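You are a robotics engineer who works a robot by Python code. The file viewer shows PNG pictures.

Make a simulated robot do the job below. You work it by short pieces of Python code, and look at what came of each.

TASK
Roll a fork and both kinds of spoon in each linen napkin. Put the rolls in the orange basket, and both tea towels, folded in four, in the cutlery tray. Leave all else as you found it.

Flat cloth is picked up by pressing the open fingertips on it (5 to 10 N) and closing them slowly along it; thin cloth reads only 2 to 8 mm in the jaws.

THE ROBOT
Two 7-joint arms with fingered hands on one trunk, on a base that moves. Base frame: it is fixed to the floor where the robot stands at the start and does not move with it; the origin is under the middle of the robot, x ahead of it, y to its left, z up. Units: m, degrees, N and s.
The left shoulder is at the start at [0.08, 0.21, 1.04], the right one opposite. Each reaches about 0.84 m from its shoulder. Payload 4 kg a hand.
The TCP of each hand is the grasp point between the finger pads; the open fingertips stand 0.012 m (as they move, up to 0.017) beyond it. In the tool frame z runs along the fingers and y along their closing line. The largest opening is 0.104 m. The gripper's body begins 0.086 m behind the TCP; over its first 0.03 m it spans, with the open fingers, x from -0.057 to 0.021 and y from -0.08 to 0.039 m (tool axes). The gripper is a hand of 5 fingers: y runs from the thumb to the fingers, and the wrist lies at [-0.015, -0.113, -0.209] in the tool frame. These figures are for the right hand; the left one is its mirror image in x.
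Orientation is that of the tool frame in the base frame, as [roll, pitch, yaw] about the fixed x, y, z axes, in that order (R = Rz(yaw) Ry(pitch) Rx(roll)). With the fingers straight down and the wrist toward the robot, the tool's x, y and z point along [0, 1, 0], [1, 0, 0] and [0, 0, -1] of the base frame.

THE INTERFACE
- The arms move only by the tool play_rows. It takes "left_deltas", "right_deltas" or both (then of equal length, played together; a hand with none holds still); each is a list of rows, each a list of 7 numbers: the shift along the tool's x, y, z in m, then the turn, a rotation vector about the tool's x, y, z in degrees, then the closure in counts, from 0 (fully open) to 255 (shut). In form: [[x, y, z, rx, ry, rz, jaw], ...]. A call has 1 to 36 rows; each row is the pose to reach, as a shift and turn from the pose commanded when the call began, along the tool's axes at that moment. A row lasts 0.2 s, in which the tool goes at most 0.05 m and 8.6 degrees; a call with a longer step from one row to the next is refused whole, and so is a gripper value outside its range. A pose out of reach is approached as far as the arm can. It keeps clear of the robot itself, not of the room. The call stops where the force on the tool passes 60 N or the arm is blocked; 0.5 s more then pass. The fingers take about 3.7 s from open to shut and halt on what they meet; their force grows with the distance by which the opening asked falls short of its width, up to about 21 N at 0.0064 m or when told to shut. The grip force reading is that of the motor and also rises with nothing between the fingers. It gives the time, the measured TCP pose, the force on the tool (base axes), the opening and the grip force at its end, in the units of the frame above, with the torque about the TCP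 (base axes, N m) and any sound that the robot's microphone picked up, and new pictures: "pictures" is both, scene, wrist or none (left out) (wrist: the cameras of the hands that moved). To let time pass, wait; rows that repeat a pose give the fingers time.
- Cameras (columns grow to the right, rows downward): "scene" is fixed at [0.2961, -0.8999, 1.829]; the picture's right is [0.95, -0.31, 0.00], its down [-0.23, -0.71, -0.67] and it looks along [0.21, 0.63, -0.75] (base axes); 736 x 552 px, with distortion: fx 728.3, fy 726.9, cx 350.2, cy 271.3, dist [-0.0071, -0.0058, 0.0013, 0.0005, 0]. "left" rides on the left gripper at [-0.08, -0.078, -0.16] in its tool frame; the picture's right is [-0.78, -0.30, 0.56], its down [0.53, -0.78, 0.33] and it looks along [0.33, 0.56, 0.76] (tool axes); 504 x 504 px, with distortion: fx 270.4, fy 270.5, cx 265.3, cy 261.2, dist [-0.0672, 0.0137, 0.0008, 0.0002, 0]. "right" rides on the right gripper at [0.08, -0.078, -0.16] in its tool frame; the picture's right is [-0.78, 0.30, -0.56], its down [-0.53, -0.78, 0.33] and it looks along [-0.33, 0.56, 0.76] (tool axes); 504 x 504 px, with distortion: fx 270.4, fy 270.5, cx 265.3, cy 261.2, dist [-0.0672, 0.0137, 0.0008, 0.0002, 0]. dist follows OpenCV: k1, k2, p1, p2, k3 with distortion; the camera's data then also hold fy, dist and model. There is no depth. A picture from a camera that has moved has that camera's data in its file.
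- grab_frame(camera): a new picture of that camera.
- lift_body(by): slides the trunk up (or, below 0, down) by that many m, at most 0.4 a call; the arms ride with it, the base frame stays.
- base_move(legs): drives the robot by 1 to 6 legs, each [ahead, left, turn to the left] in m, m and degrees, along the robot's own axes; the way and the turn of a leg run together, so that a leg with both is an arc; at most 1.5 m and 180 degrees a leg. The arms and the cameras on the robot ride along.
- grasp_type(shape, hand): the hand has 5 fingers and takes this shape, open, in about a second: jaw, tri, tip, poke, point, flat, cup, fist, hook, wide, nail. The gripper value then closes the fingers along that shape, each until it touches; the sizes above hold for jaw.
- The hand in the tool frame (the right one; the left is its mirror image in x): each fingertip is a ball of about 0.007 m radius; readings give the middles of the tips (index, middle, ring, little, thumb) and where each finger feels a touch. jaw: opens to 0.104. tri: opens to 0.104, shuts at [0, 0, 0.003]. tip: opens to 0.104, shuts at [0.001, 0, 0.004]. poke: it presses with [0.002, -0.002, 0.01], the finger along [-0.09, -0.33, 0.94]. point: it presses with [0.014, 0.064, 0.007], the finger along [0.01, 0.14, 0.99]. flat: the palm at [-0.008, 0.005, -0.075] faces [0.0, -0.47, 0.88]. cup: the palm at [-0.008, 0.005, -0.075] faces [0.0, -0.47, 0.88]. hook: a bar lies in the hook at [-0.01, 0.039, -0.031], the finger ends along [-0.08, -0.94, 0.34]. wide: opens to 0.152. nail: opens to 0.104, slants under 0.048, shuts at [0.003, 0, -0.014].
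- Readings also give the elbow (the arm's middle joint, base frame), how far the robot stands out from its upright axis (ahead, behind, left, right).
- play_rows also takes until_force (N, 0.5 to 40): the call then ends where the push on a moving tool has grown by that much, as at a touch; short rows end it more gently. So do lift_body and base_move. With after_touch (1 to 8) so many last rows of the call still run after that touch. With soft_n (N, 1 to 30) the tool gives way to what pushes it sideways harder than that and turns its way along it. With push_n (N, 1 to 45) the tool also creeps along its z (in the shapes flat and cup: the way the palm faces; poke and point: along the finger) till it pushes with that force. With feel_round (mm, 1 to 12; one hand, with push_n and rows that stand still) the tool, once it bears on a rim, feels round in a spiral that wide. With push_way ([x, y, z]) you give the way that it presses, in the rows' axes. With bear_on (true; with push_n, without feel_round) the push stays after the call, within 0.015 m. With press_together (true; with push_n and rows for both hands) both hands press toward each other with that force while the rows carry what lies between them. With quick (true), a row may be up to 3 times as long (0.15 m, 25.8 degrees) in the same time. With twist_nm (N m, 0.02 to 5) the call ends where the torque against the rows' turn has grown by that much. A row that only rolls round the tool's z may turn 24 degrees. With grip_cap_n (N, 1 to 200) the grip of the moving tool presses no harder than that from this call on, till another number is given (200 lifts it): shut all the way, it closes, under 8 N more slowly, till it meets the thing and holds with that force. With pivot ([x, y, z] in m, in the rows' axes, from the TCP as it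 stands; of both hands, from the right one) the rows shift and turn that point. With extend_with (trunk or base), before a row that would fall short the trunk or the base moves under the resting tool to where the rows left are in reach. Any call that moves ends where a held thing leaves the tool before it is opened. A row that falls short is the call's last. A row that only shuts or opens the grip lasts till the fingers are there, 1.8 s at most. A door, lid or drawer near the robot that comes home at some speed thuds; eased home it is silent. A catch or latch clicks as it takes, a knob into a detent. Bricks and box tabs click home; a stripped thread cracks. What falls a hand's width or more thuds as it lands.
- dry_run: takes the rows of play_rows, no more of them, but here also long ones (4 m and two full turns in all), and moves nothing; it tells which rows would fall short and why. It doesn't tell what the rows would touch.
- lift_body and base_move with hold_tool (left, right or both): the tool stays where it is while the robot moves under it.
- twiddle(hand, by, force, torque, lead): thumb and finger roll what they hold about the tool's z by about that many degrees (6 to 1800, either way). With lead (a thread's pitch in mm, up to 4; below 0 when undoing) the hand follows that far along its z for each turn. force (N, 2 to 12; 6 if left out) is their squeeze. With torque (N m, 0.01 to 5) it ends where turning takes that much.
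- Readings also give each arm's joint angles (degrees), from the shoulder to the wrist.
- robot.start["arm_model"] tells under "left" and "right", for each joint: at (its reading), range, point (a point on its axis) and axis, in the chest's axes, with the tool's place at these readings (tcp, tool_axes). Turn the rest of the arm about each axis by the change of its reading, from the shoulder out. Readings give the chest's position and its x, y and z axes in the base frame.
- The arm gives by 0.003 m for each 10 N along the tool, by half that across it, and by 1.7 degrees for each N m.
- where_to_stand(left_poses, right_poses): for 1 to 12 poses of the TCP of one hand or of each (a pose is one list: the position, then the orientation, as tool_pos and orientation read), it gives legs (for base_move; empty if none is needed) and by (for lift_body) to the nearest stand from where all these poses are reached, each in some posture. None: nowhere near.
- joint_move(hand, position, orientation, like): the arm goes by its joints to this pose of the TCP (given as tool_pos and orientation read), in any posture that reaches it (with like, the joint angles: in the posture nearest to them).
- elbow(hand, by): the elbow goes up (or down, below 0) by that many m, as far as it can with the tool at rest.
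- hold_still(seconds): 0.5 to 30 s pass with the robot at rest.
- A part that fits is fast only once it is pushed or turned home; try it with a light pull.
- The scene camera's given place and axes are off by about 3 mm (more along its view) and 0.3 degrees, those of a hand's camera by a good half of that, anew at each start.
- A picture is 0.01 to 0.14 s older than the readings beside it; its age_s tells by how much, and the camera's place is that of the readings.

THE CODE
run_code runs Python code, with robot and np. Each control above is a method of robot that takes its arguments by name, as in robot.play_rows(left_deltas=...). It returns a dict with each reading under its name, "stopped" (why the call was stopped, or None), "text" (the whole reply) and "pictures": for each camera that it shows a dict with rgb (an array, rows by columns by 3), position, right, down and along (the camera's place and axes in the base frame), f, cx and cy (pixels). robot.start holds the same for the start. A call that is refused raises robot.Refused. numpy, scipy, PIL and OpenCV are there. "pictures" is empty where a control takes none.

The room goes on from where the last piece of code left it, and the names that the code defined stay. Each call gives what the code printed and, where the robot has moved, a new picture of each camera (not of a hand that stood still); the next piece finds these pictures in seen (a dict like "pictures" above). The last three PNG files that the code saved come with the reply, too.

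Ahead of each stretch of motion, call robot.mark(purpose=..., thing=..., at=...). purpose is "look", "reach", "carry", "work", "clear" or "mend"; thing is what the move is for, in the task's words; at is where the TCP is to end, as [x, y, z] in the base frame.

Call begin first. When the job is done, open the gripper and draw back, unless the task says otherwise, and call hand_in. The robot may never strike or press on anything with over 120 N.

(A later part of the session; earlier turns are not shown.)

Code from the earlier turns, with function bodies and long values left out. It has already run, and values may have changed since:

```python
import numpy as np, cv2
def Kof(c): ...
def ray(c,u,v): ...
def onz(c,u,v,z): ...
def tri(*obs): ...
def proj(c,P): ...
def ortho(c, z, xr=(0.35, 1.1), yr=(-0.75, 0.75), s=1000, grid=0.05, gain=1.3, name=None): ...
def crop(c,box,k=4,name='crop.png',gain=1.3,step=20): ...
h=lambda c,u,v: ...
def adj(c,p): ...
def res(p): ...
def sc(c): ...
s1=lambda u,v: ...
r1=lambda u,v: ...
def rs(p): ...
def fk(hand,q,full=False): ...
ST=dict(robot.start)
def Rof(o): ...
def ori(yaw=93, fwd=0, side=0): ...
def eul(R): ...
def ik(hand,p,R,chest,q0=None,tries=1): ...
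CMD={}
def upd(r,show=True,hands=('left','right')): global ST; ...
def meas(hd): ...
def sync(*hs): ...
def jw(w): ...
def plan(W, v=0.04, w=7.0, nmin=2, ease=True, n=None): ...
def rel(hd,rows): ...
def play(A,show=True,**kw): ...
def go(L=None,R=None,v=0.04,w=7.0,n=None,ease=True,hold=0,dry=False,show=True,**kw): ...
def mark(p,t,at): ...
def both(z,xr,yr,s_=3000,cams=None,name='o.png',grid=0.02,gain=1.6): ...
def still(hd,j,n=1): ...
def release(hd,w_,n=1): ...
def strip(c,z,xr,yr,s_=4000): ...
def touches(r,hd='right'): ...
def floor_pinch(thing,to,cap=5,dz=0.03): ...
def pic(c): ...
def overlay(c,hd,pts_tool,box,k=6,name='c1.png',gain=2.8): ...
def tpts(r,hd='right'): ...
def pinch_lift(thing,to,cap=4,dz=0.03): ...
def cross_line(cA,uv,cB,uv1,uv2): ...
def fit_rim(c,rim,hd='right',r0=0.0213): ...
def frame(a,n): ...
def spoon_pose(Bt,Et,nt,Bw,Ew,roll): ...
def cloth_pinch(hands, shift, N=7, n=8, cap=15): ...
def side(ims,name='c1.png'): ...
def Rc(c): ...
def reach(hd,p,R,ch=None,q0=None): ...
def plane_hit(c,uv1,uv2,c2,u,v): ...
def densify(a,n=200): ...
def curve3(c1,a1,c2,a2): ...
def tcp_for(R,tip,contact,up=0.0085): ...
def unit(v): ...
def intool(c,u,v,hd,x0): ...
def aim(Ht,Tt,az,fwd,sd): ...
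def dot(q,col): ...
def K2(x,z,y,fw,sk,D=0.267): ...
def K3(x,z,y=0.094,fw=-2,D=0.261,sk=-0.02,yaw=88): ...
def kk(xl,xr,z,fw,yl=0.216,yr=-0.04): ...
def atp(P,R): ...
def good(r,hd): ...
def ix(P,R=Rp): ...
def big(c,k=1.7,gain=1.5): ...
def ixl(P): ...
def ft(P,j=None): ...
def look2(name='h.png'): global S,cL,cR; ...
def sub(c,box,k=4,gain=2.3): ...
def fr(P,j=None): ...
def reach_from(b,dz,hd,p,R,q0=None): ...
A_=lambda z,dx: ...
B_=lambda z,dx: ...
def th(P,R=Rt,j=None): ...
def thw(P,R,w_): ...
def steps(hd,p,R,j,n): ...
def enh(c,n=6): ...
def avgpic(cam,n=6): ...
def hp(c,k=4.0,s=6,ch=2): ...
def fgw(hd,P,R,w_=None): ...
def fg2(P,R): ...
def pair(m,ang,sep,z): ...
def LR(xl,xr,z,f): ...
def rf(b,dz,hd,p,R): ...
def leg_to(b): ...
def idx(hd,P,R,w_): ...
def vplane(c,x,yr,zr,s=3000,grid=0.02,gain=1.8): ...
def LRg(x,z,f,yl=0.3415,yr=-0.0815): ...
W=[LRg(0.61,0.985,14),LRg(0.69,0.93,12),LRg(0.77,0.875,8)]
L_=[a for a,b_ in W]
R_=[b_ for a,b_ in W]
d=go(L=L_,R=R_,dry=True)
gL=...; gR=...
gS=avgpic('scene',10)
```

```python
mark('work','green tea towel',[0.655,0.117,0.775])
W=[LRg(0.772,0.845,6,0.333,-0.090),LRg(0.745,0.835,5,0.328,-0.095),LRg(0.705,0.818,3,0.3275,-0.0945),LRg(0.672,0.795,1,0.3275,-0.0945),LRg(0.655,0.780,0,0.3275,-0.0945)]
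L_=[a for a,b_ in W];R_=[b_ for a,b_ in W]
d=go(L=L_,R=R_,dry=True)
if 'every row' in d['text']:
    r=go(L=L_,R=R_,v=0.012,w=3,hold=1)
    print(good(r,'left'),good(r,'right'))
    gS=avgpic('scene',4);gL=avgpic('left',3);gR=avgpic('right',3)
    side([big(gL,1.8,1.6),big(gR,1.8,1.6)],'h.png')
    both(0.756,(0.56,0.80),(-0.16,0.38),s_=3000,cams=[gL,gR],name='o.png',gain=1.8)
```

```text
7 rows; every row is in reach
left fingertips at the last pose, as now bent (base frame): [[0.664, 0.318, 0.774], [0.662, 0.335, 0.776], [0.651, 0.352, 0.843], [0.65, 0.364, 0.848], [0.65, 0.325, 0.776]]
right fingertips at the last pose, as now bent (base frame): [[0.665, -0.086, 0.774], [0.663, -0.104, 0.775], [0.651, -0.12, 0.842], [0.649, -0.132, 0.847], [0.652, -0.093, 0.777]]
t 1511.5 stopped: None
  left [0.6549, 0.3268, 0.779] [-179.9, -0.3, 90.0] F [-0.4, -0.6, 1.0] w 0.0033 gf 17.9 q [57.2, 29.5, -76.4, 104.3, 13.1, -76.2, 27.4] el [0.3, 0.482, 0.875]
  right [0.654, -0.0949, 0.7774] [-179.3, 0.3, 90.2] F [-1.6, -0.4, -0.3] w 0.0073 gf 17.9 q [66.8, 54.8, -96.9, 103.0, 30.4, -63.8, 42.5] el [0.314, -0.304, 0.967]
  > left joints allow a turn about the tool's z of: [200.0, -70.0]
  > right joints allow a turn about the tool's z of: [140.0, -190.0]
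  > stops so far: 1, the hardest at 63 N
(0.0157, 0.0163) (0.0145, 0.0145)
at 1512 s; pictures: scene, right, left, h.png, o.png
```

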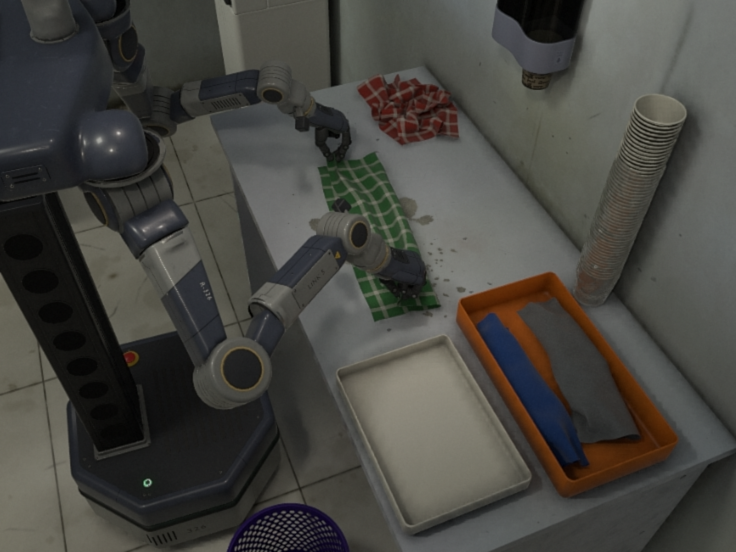

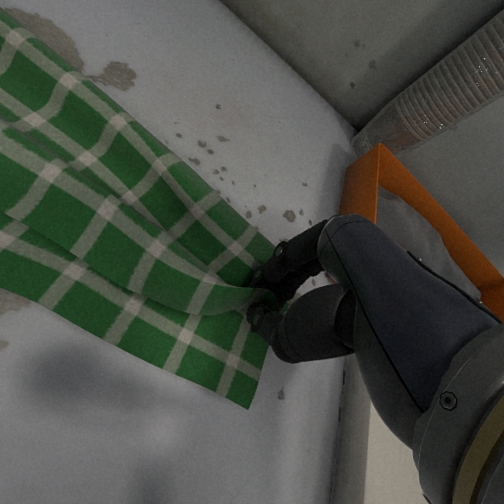

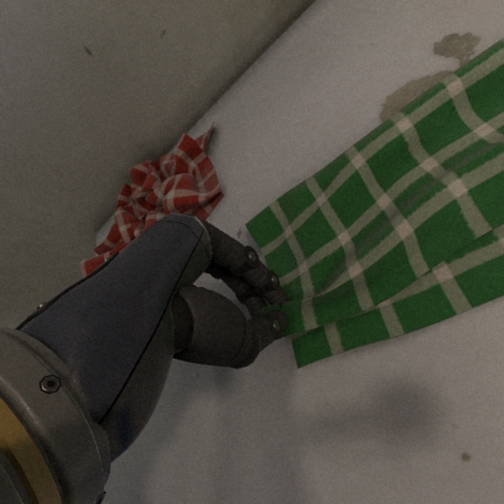

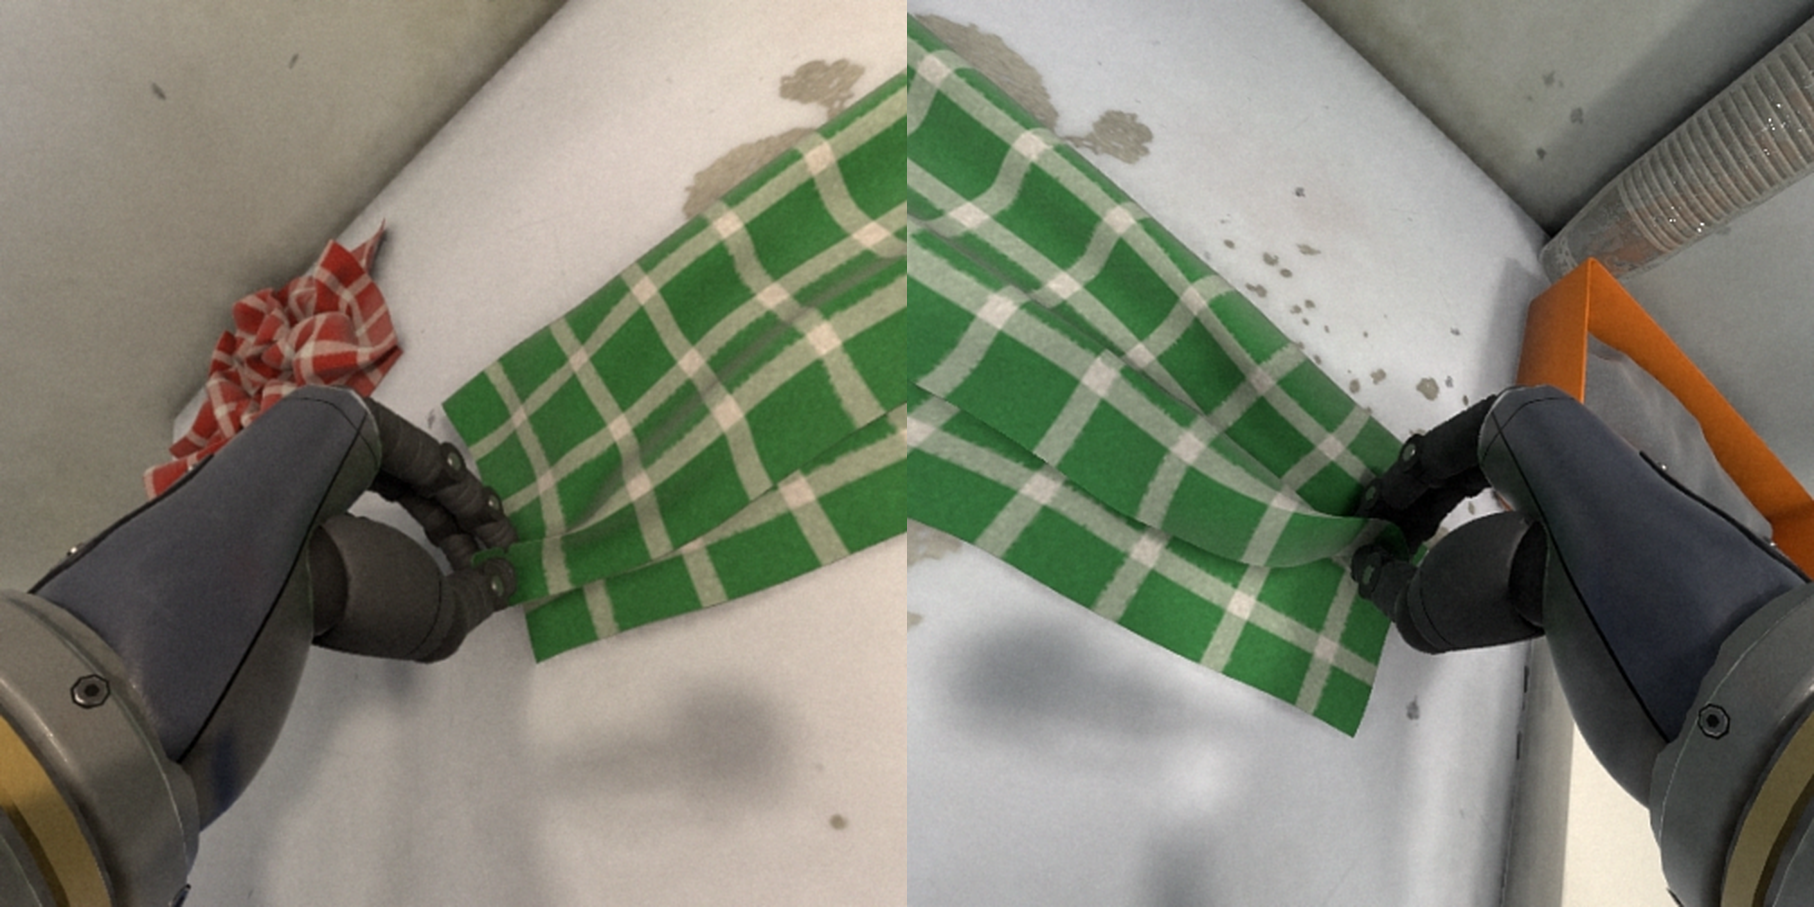

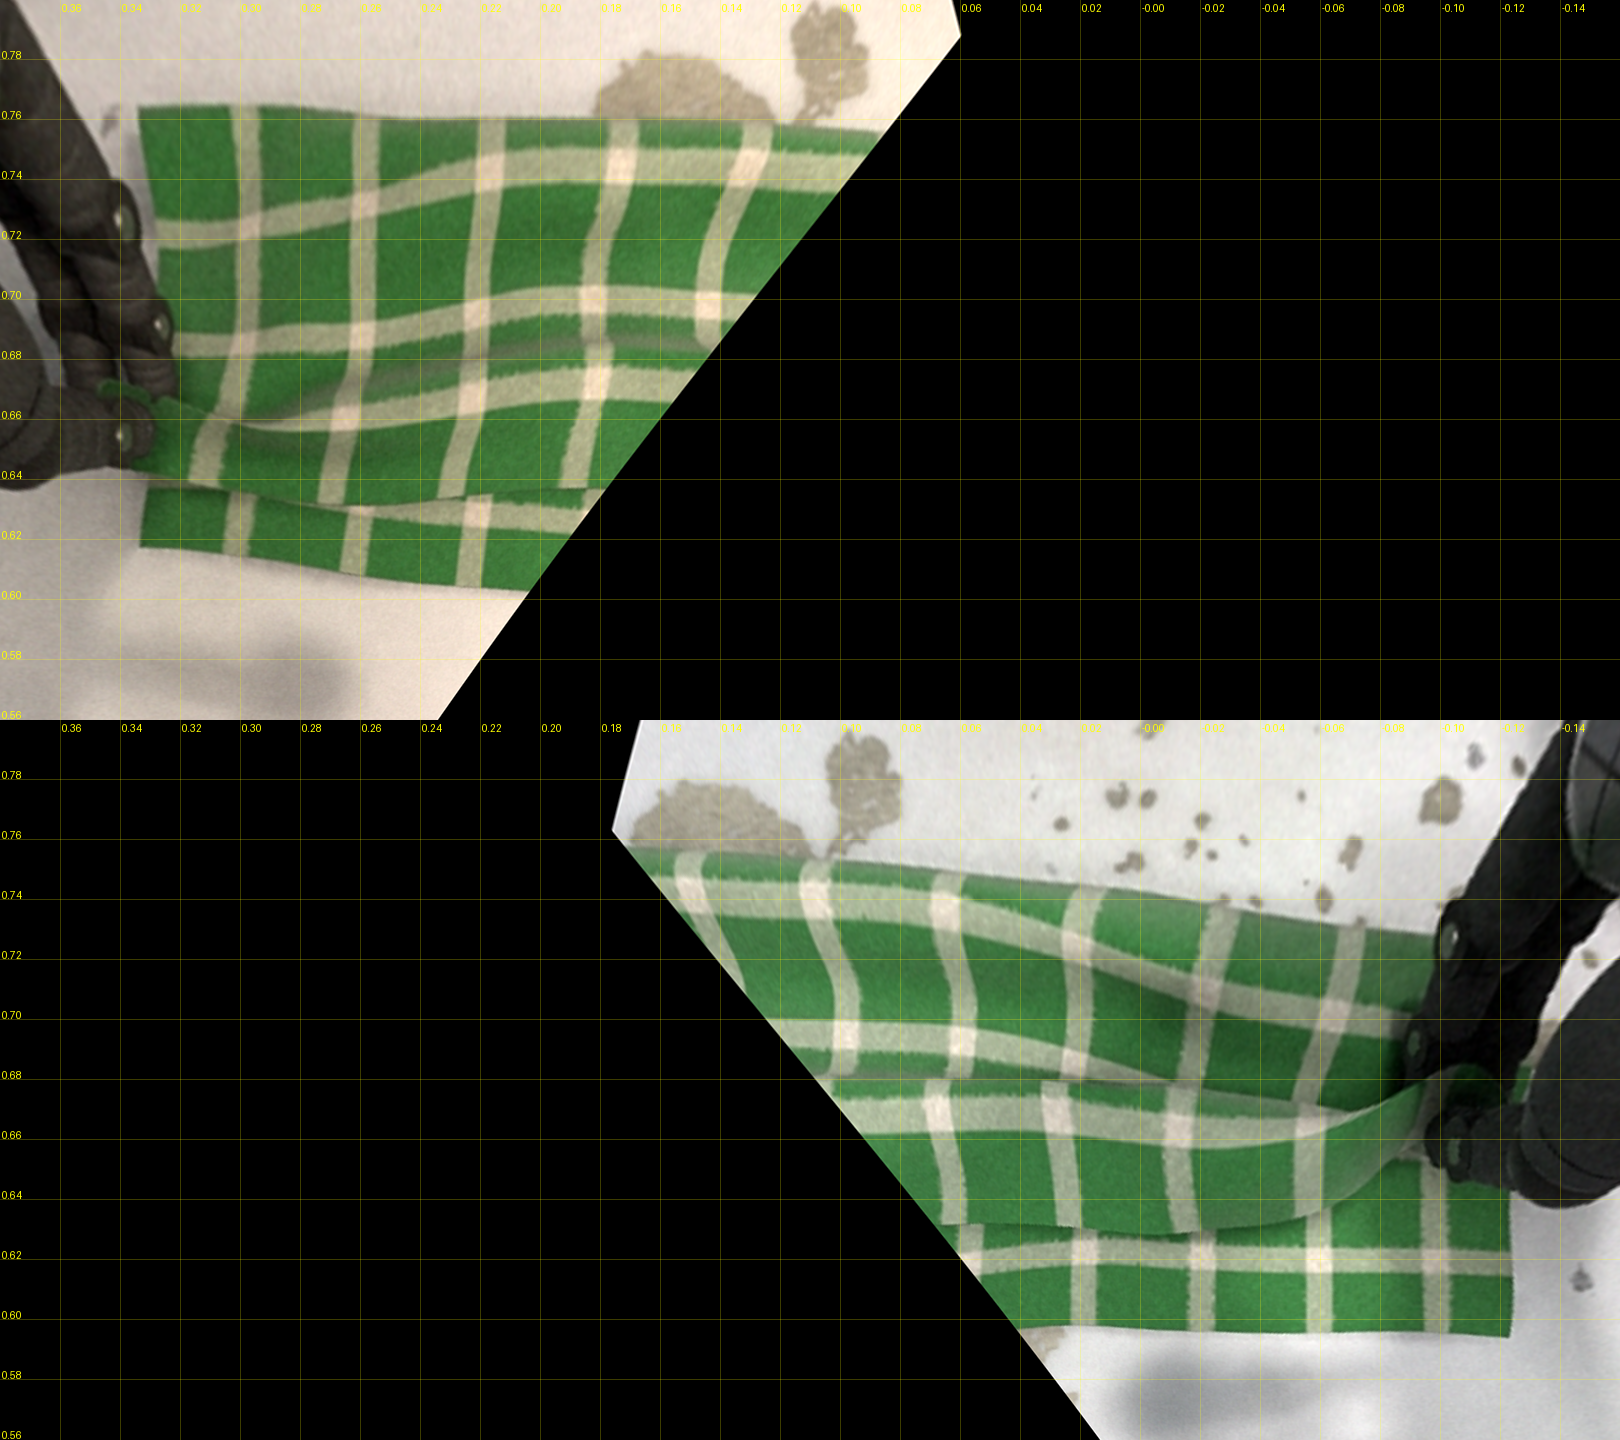

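```python
mark('work','green tea towel',[0.633,0.113,0.77])
L_=[([0.634,0.3245,0.776],ori(90,0),None),([0.632,0.3245,0.770],ori(90,0),None)]
R_=[([0.632,-0.099,0.778],ori(90,0),None),([0.630,-0.099,0.771],ori(90,0),None)]
r=go(L=L_,R=R_,v=0.007,hold=1)
gL=avgpic('left',3);gR=avgpic('right',3)
both(0.756,(0.56,0.80),(-0.16,0.38),s_=3000,cams=[gL,gR],name='o.png',gain=1.8)
```

```text
t 1513.6 stopped: None
  left [0.632, 0.3242, 0.769] [-179.9, -0.3, 90.1] F [0.2, -1.0, 0.8] w 0.0031 gf 17.9 q [65.0, 24.4, -82.7, 107.7, 9.5, -75.7, 25.5] el [0.272, 0.469, 0.864]
  right [0.6287, -0.0998, 0.768] [-179.2, 0.2, 90.2] F [-1.0, 1.0, 0.2] w 0.007 gf 17.8 q [73.1, 52.8, -101.5, 106.9, 27.7, -63.0, 42.1] el [0.286, -0.306, 0.96]
  > left joints allow a turn about the tool's z of: [210.0, -70.0]
  > right joints allow a turn about the tool's z of: [130.0, -200.0]
  > stops so far: 1, the hardest at 63 N
at 1514 s; pictures: scene, right, left, o.png
```

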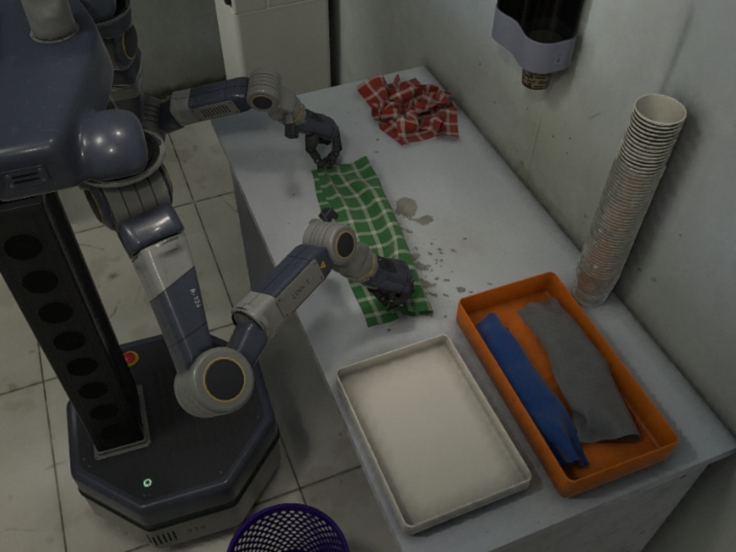

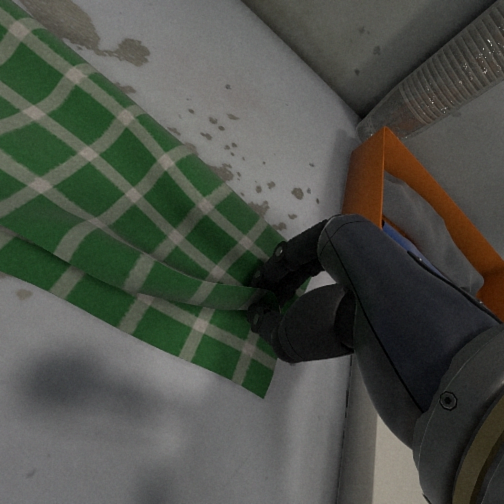

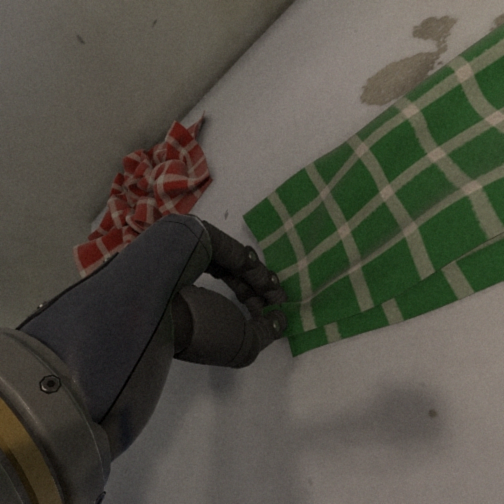

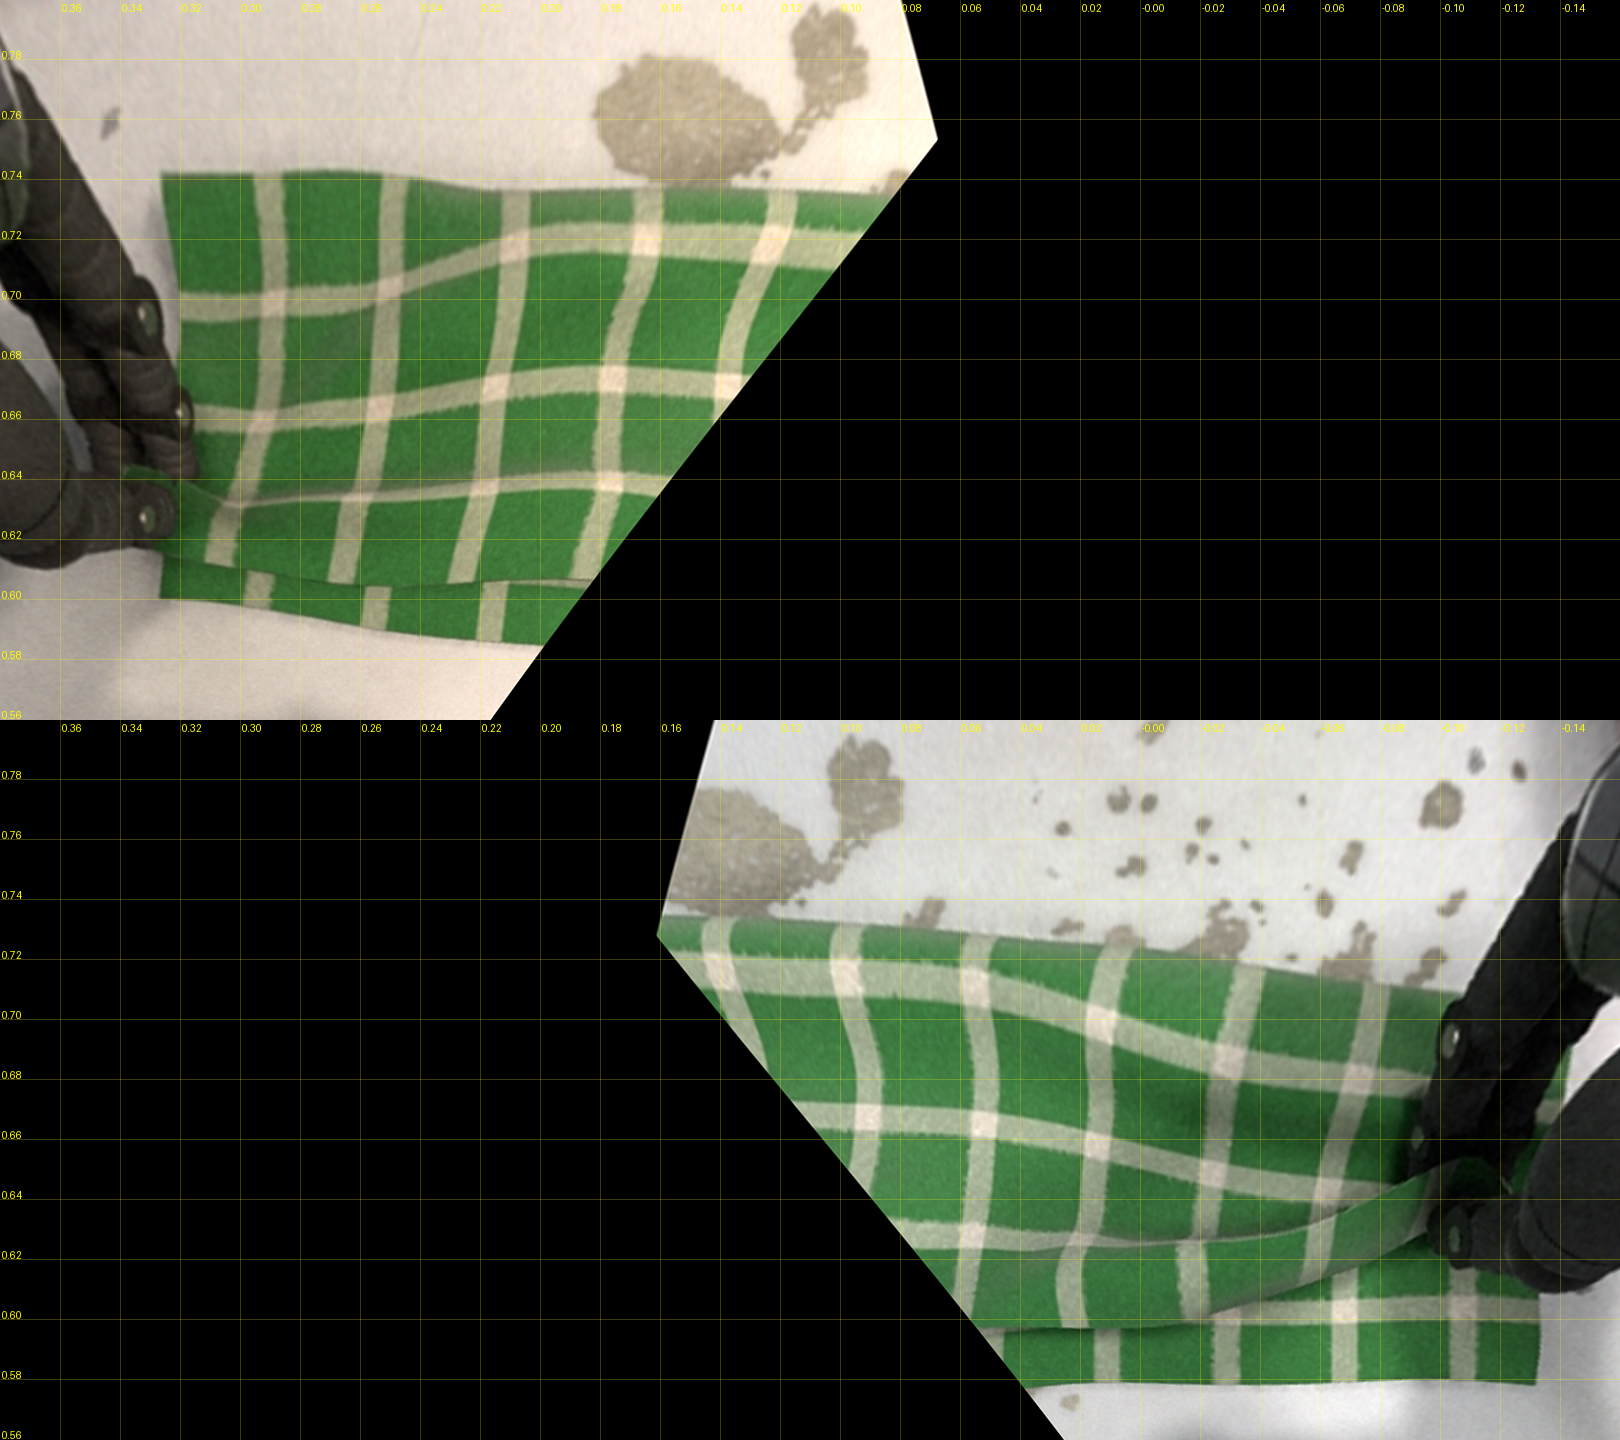

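```python
mark('clear','green tea towel',[0.62,0.113,0.83])
A={hd:steps(hd,CMD[hd][0]+[-0.014,0,0.003],ori(90,-4),jw(0.036),5) for hd in('left','right')}
r=play(A,show=False)
r=go(L=[([0.617,0.325,0.80],ori(90,-2),None),([0.62,0.31,0.845],ori(85,0),jw(0.05))],R=[([0.615,-0.10,0.80],ori(90,-2),None),([0.62,-0.09,0.845],ori(95,0),jw(0.05))],v=0.02)
gL=avgpic('left',3);gR=avgpic('right',3)
both(0.756,(0.54,0.78),(-0.16,0.38),s_=3000,cams=[gL,gR],name='o.png',gain=1.8)
```

```text
t 1516.7 stopped: None
  left [0.62, 0.309, 0.8436] [-179.9, 0.2, 85.0] F [-1.1, -0.3, 1.0] w 0.0491 gf 0.0 q [55.4, 33.9, -73.1, 116.4, 20.0, -88.4, 27.2] el [0.315, 0.495, 0.886]
  right [0.6199, -0.0903, 0.8428] [-179.4, -0.1, 95.3] F [-0.6, -0.7, -1.4] w 0.0493 gf 0.0 q [71.0, 61.6, -92.7, 114.9, 40.8, -70.1, 39.0] el [0.302, -0.326, 0.996]
  > left joints allow a turn about the tool's z of: [210.0, -50.0]
  > right joints allow a turn about the tool's z of: [130.0, -200.0]
  > stops so far: 1, the hardest at 63 N
at 1517 s; pictures: scene, right, left, o.png
```

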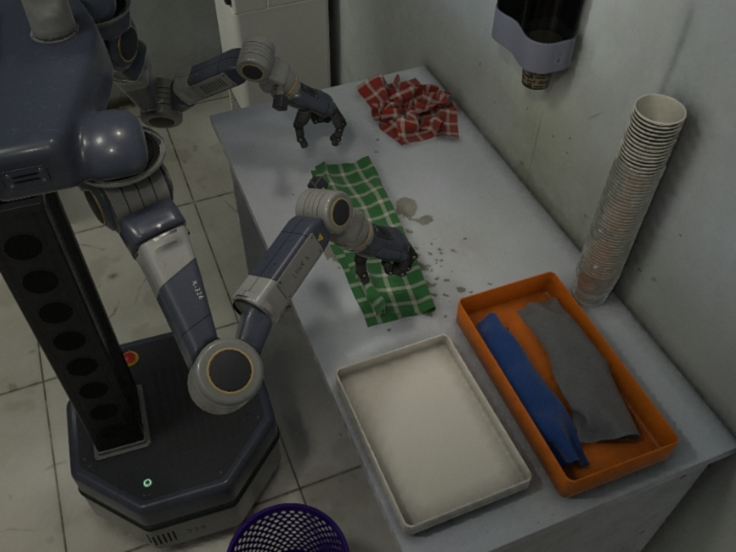

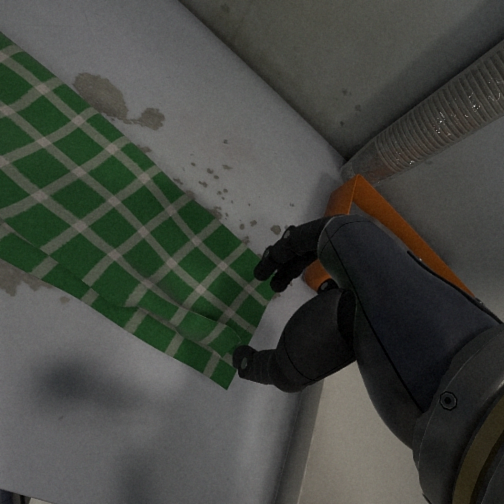

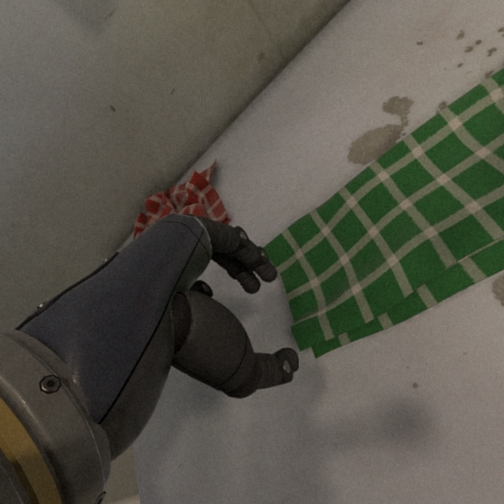

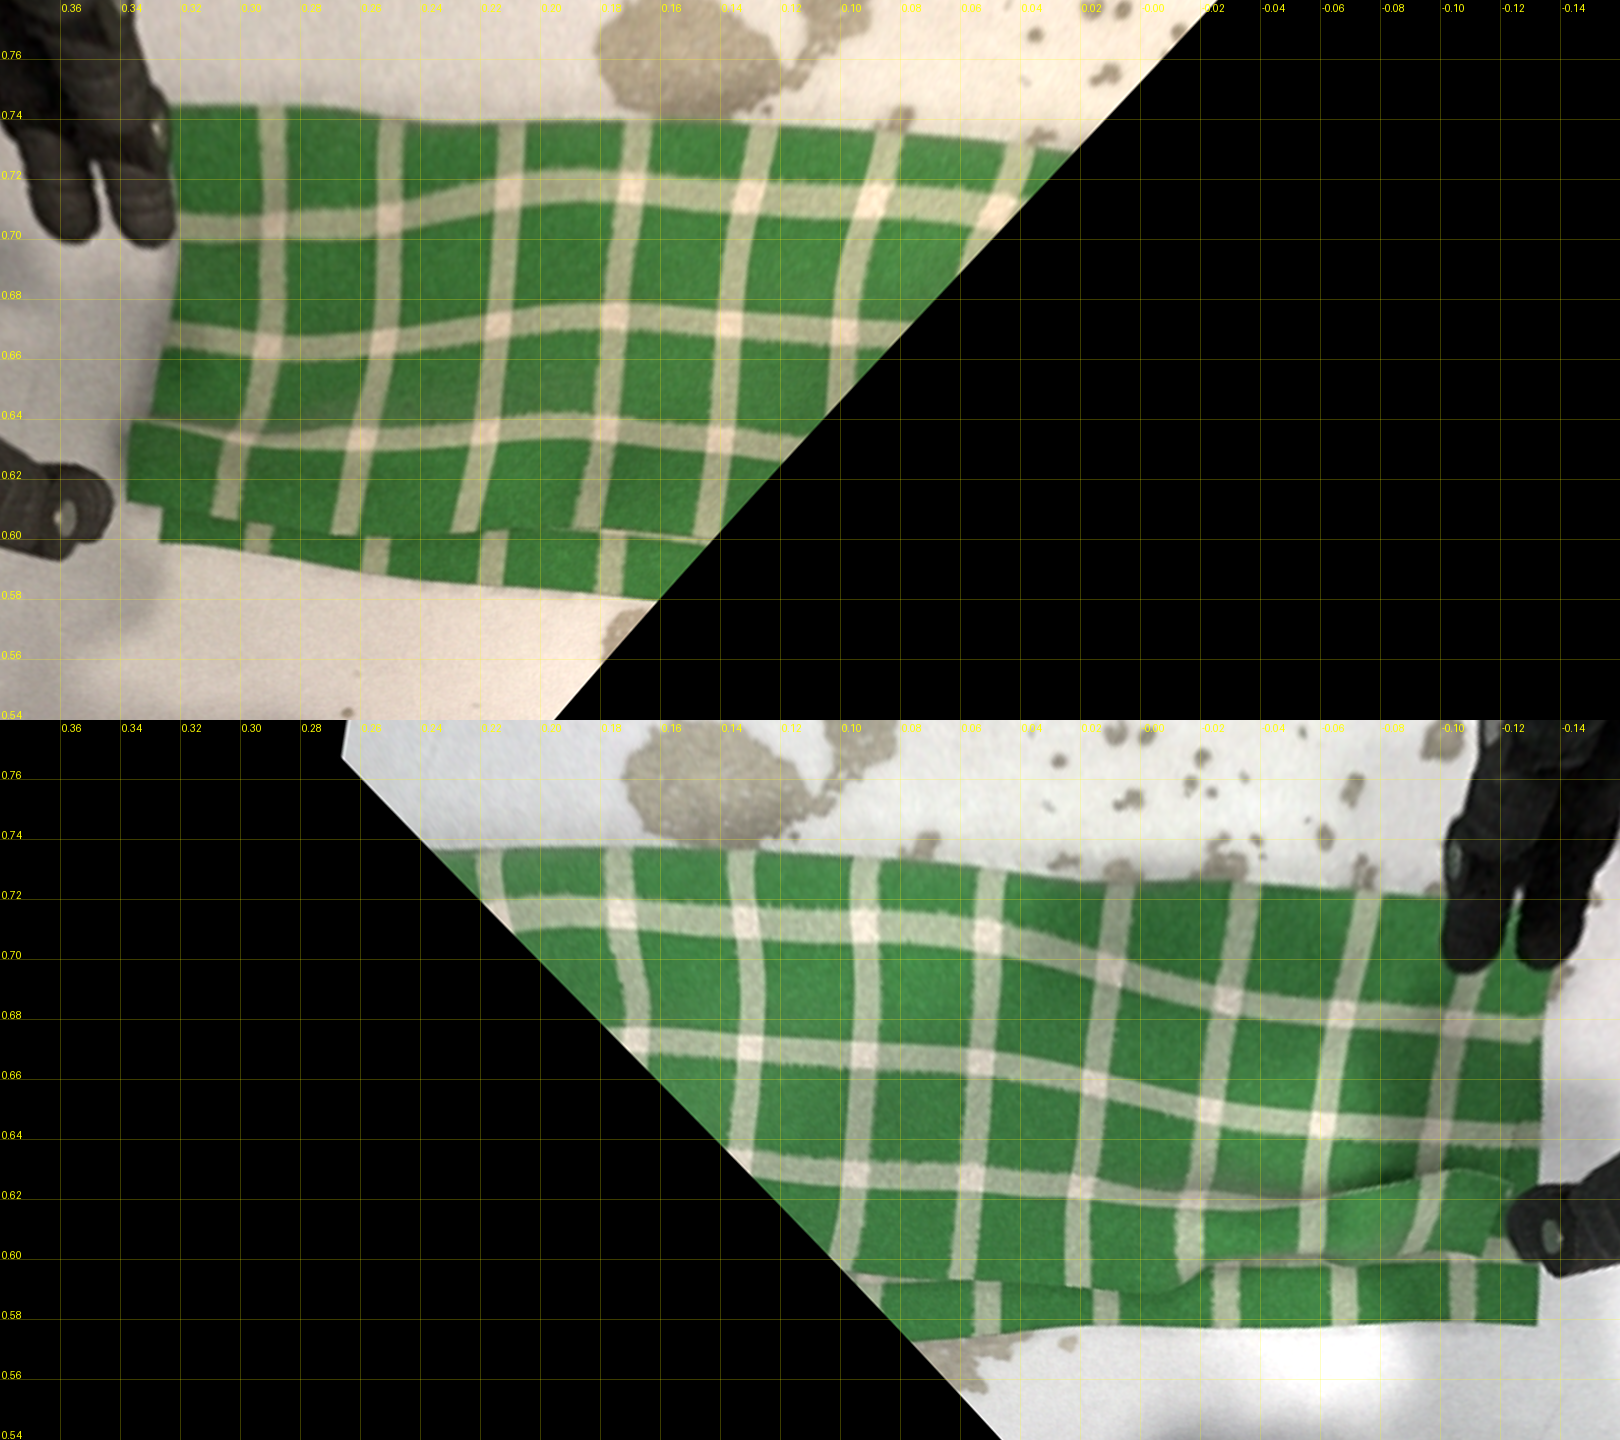

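```python
gR=avgpic('right',10);gS=avgpic('scene',14)
side([sub(gR,(80,270,260,400),6,2.2),sub(gS,(350,275,410,335),13,2.0)],'h.png')
```

```text
at 1517 s; pictures: h.png
```

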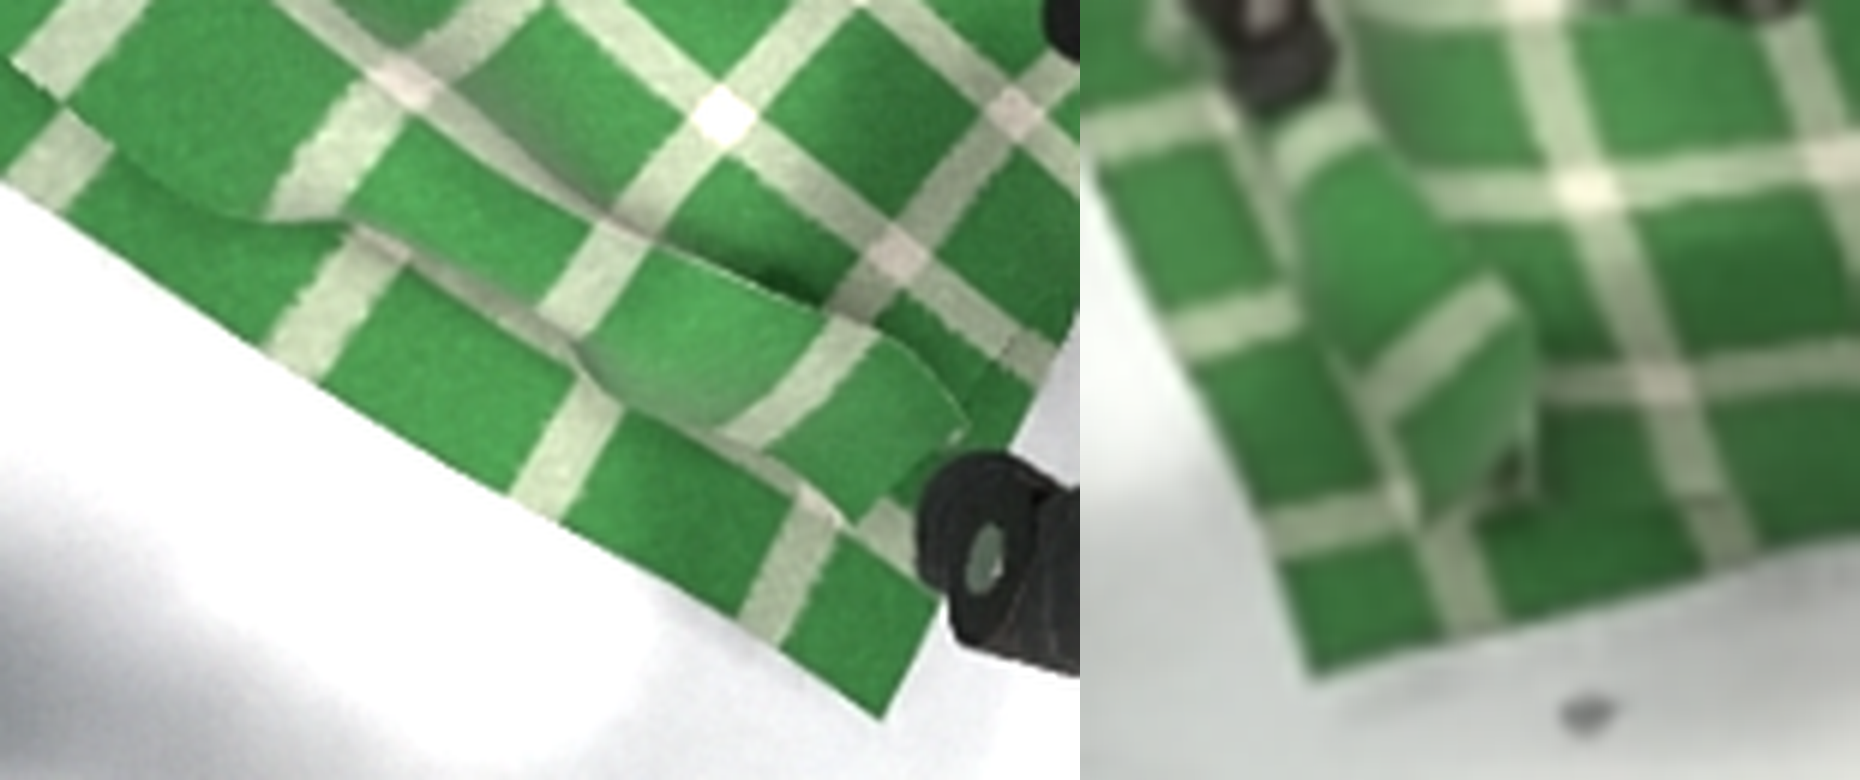

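```python
import time,itertools
qL0=[20,60,-60,80,60,-50,-40];qR0=[20,60,-60,80,60,-50,-40]
def best(b,dz,hd,p,R):
    o=[]
    for q0 in (ST[hd+'_joint angles'],[0,70,-60,80,0,-60,-30],[40,70,-60,80,60,-40,0],[10,80,-60,80,0,-70,100]):
        q,e,m,el=reach_from(b,dz,hd,p,R,q0=q0);o.append((round(float(e),3),-m,q))
    o.sort();return o[0][0],-o[0][1],o[0][2]
t0=time.time()
b=(0.157,0.1385,0)
for xl,xr in [(0.722,0.608),(0.608,0.722)]:
    print('pinch',xl,xr,best(b,0,'left',[xl,0.098,0.765],ori(0,0)),best(b,0,'right',[xr,0.098,0.765],ori(180,0)))
    print('hang',best(b,0,'left',[xl,0.098,1.0],ori(0,0)),best(b,0,'right',[xr,0.098,1.0],ori(180,0)))
print(time.time()-t0)
```

```text
pinch 0.722 0.608 (0.0, 40, [1, 59, -52, 42, 76, -70, -66]) (0.0, 46, [38, 51, -81, 83, 79, -69, -54])
hang (0.0, 30, [6, 85, -60, 50, 94, -85, -48]) (0.0, 33, [34, 82, -68, 90, 103, -82, -34])
pinch 0.608 0.722 (0.0, 50, [20, 51, -75, 77, 74, -65, -45]) (0.0, 47, [20, 69, -89, 49, -71, 62, 108])
hang (0.0, 36, [18, 82, -67, 84, 96, -79, -26]) (0.0, 28, [20, 85, -63, 57, 101, -87, -52])
2.4477105140686035
at 1517 s; pictures: none, as the robot has not moved
```

```python
qL=[1, 59, -52, 42, 76, -70, -66];qR=[38, 51, -81, 83, 79, -69, -54]
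qL2=[20, 51, -75, 77, 74, -65, -45];qR2=[20,75,-70,55,95,-75,-55]
def chk(b,dz,hd,p,R,q0):
    q,e,m,el=reach_from(b,dz,hd,p,R,q0=q0);return (round(float(e),3),m)
for b in [(0.20,0.07,-20),(0.20,0.07,-40),(0.10,0.02,-30),(0.10,0.02,-10),(0.0,-0.08,-15),(0.27,0.10,-45),(0.27,0.10,-25)]:
    print(b,round(np.hypot(b[0]-0.34,b[1]+0.32),3))
    for dz in (0,-0.1):
        for xl,xr,ql,qr in [(0.66,0.548,qL,qR),(0.548,0.66,qL2,qR2)]:
            print('   ',dz,xl,[(chk(b,dz,'left',[xl,y,z],ori(0,f),ql),chk(b,dz,'right',[xr,y,z],ori(180,0),qr)) for y,z,f in [(-0.22,0.99,15),(-0.48,0.78,25)]])
```

```text
(0.2, 0.07, -20) 0.414
    0 0.66 [((0.0, 50), (0.0, 21)), ((0.341, 0), (0.0, 11))]
    0 0.548 [((0.0, 51), (0.0, 17)), ((0.176, 0), (0.322, 0))]
    -0.1 0.66 [((0.0, 41), (0.0, 12)), ((0.266, 0), (0.0, 5))]
    -0.1 0.548 [((0.0, 39), (0.0, 8)), ((0.0, 16), (0.284, 0))]
(0.2, 0.07, -40) 0.414
    0 0.66 [((0.0, 49), (0.0, 18)), ((0.0, 14), (0.264, 0))]
    0 0.548 [((0.0, 33), (0.0, 10)), ((0.0, 40), (0.506, 0))]
    -0.1 0.66 [((0.0, 41), (0.0, 9)), ((0.0, 33), (0.211, 0))]
    -0.1 0.548 [((0.0, 37), (0.021, 0)), ((0.0, 53), (0.498, 0))]
(0.1, 0.02, -30) 0.416
    0 0.66 [((0.0, 45), (0.0, 19)), ((0.242, 0), (0.283, 0))]
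    0 0.548 [((0.0, 49), (0.188, 0)), ((0.0, 21), (0.536, 0))]
    -0.1 0.66 [((0.0, 39), (0.0, 10)), ((0.044, 0), (0.236, 0))]
    -0.1 0.548 [((0.0, 41), (0.281, 0)), ((0.0, 38), (0.528, 0))]
(0.1, 0.02, -10) 0.416
    0 0.66 [((0.0, 44), (0.0, 22)), ((0.471, 0), (0.0, 5))]
    0 0.548 [((0.0, 50), (0.0, 16)), ((0.28, 0), (0.373, 0))]
    -0.1 0.66 [((0.0, 36), (0.0, 14)), ((0.21, 0), (0.0, 7))]
    -0.1 0.548 [((0.0, 41), (0.0, 7)), ((0.224, 0), (0.344, 0))]
(0.0, -0.08, -15) 0.416
    0 0.66 [((0.0, 28), (0.0, 22)), ((0.239, 0), (0.203, 0))]
    0 0.548 [((0.0, 43), (0.295, 0)), ((0.129, 0), (0.495, 0))]
    -0.1 0.66 [((0.0, 20), (0.0, 13)), ((0.235, 0), (0.13, 0))]
    -0.1 0.548 [((0.0, 36), (0.366, 0)), ((0.0, 4), (0.48, 0))]
(0.27, 0.1, -45) 0.426
    0 0.66 [((0.0, 39), (0.0, 17)), ((0.0, 29), (0.243, 0))]
    0 0.548 [((0.0, 27), (0.0, 12)), ((0.0, 44), (0.475, 0))]
    -0.1 0.66 [((0.0, 39), (0.0, 8)), ((0.0, 44), (0.183, 0))]
    -0.1 0.548 [((0.0, 33), (0.0, 2)), ((0.0, 56), (0.464, 0))]
(0.27, 0.1, -25) 0.426
    0 0.66 [((0.0, 51), (0.0, 19)), ((0.264, 0), (0.0, 9))]
    0 0.548 [((0.0, 44), (0.0, 17)), ((0.069, 0), (0.279, 0))]
    -0.1 0.66 [((0.0, 40), (0.0, 10)), ((0.174, 0), (0.0, 4))]
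    -0.1 0.548 [((0.0, 37), (0.0, 8)), ((0.0, 23), (0.23, 0))]
at 1517 s; pictures: none, as the robot has not moved
```

```python
def bm(b,dz,hd,p,yaws,fs,q0):
    o=[]
    for yw in yaws:
        for f in fs:
            q,e,m,el=reach_from(b,dz,hd,p,ori(yw,f),q0=q0);o.append((round(float(e),3),-m,yw,f,q))
    o.sort();return o[0][0],-o[0][1],o[0][2],o[0][3],o[0][4]
for b in [(0.22,0.085,-30),(0.27,0.10,-35)]:
  for dz in (-0.05,-0.15):
    print(b,dz)
    for y,z in [(-0.48,0.78),(-0.5,0.99)]:
        print('  ',y,z,bm(b,dz,'left',[0.66,y,z],(0,20),(10,25,40),qL),bm(b,dz,'right',[0.548,y,z],(180,160),(-25,-10,10),qR))
```

```text
(0.22, 0.085, -30) -0.05
   -0.48 0.78 (0.0, 20, 20, 40, [-36, 57, -10, 22, 26, -2, -18]) (0.0, 27, 160, -25, [40, 78, -83, 51, 89, -88, -90])
   -0.5 0.99 (0.0, 35, 20, 40, [-27, 74, -38, 37, 18, -28, 20]) (0.0, 9, 160, -25, [36, 102, -80, 39, 102, -106, -92])
(0.22, 0.085, -30) -0.15
   -0.48 0.78 (0.0, 37, 20, 40, [-29, 60, -28, 39, 7, -19, 18]) (0.0, 20, 160, -25, [41, 90, -83, 52, 98, -95, -87])
   -0.5 0.99 (0.0, 31, 20, 40, [-29, 86, -37, 33, 25, -36, 14]) (0.012, 0, 160, -25, [27, 113, -84, 19, 105, -115, -100])
(0.27, 0.1, -35) -0.05
   -0.48 0.78 (0.0, 32, 20, 40, [-42, 50, 9, 34, -22, -7, 15]) (0.0, 27, 160, -25, [41, 78, -85, 54, 90, -88, -93])
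   -0.5 0.99 (0.0, 44, 20, 40, [-26, 70, -37, 46, 5, -36, 31]) (0.0, 8, 160, -25, [37, 102, -81, 42, 104, -107, -95])
(0.27, 0.1, -35) -0.15
   -0.48 0.78 (0.0, 46, 20, 40, [-29, 54, -26, 48, -9, -26, 30]) (0.0, 20, 160, -25, [41, 90, -84, 55, 99, -95, -90])
   -0.5 0.99 (0.0, 41, 20, 40, [-27, 82, -37, 43, 14, -43, 25]) (0.01, 0, 160, -25, [28, 114, -86, 24, 110, -115, -102])
at 1517 s; pictures: none, as the robot has not moved
```

```python
print(ori(0,0,6).apply([0,0,1]),ori(180,0,6).apply([0,0,1]))
RLm=ori(0,0,0);RRm=ori(180,0,-5)
L_=[([0.70,0.21,0.84],ori(42,0),None),([0.727,0.099,0.805],RLm,jw(0.056))]
R_=[([0.612,0.0,0.84],ori(138,0,-3),None),([0.612,0.099,0.805],RRm,jw(0.056))]
d=go(L=L_,R=R_,dry=True,w=8)
```

```text
[ 1.04528463e-01 -1.21793806e-16 -9.94521895e-01] [-1.04528463e-01  1.34594850e-16 -9.94521895e-01]
13 rows; every row is in reach
left fingertips at the last pose, as now bent (base frame): [[0.718, 0.066, 0.799], [0.736, 0.066, 0.799], [0.752, 0.105, 0.859], [0.763, 0.106, 0.865], [0.727, 0.13, 0.8]]
right fingertips at the last pose, as now bent (base frame): [[0.602, 0.13, 0.797], [0.619, 0.13, 0.798], [0.631, 0.092, 0.859], [0.642, 0.091, 0.866], [0.611, 0.065, 0.799]]
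at 1517 s; pictures: scene
```

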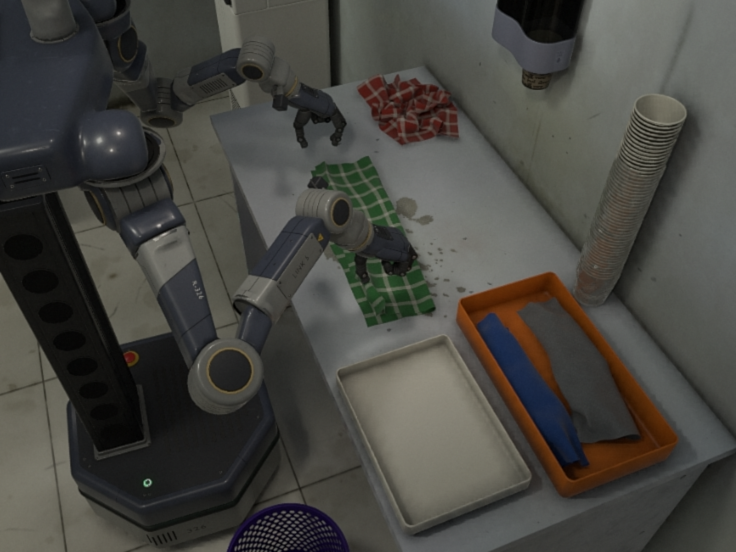

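```python
mark('reach','green tea towel',[0.67,0.099,0.80])
r=go(L=L_,R=R_,w=8)
gL=avgpic('left',3);gR=avgpic('right',3)
side([big(gL,1.8,1.6),big(gR,1.8,1.6)],'h.png')
```

```text
t 1519.9 stopped: None
  left [0.727, 0.0975, 0.8034] [180.0, 0.2, 0.0] F [-0.2, 0.8, 0.9] w 0.0548 gf 0.1 q [5.2, 63.3, -59.1, 46.6, 82.0, -71.8, -61.2] el [0.499, 0.39, 0.994]
  right [0.6112, 0.0985, 0.8022] [-179.9, 4.3, -180.0] F [-0.9, -0.7, -0.6] w 0.0546 gf 0.0 q [39.4, 66.1, -92.4, 90.1, 88.8, -57.5, -47.2] el [0.435, -0.26, 1.017]
  > left joints allow a turn about the tool's z of: [30.0, -100.0]
  > right joints allow a turn about the tool's z of: [130.0, -100.0]
  > stops so far: 1, the hardest at 63 N
at 1520 s; pictures: scene, right, left, h.png
```

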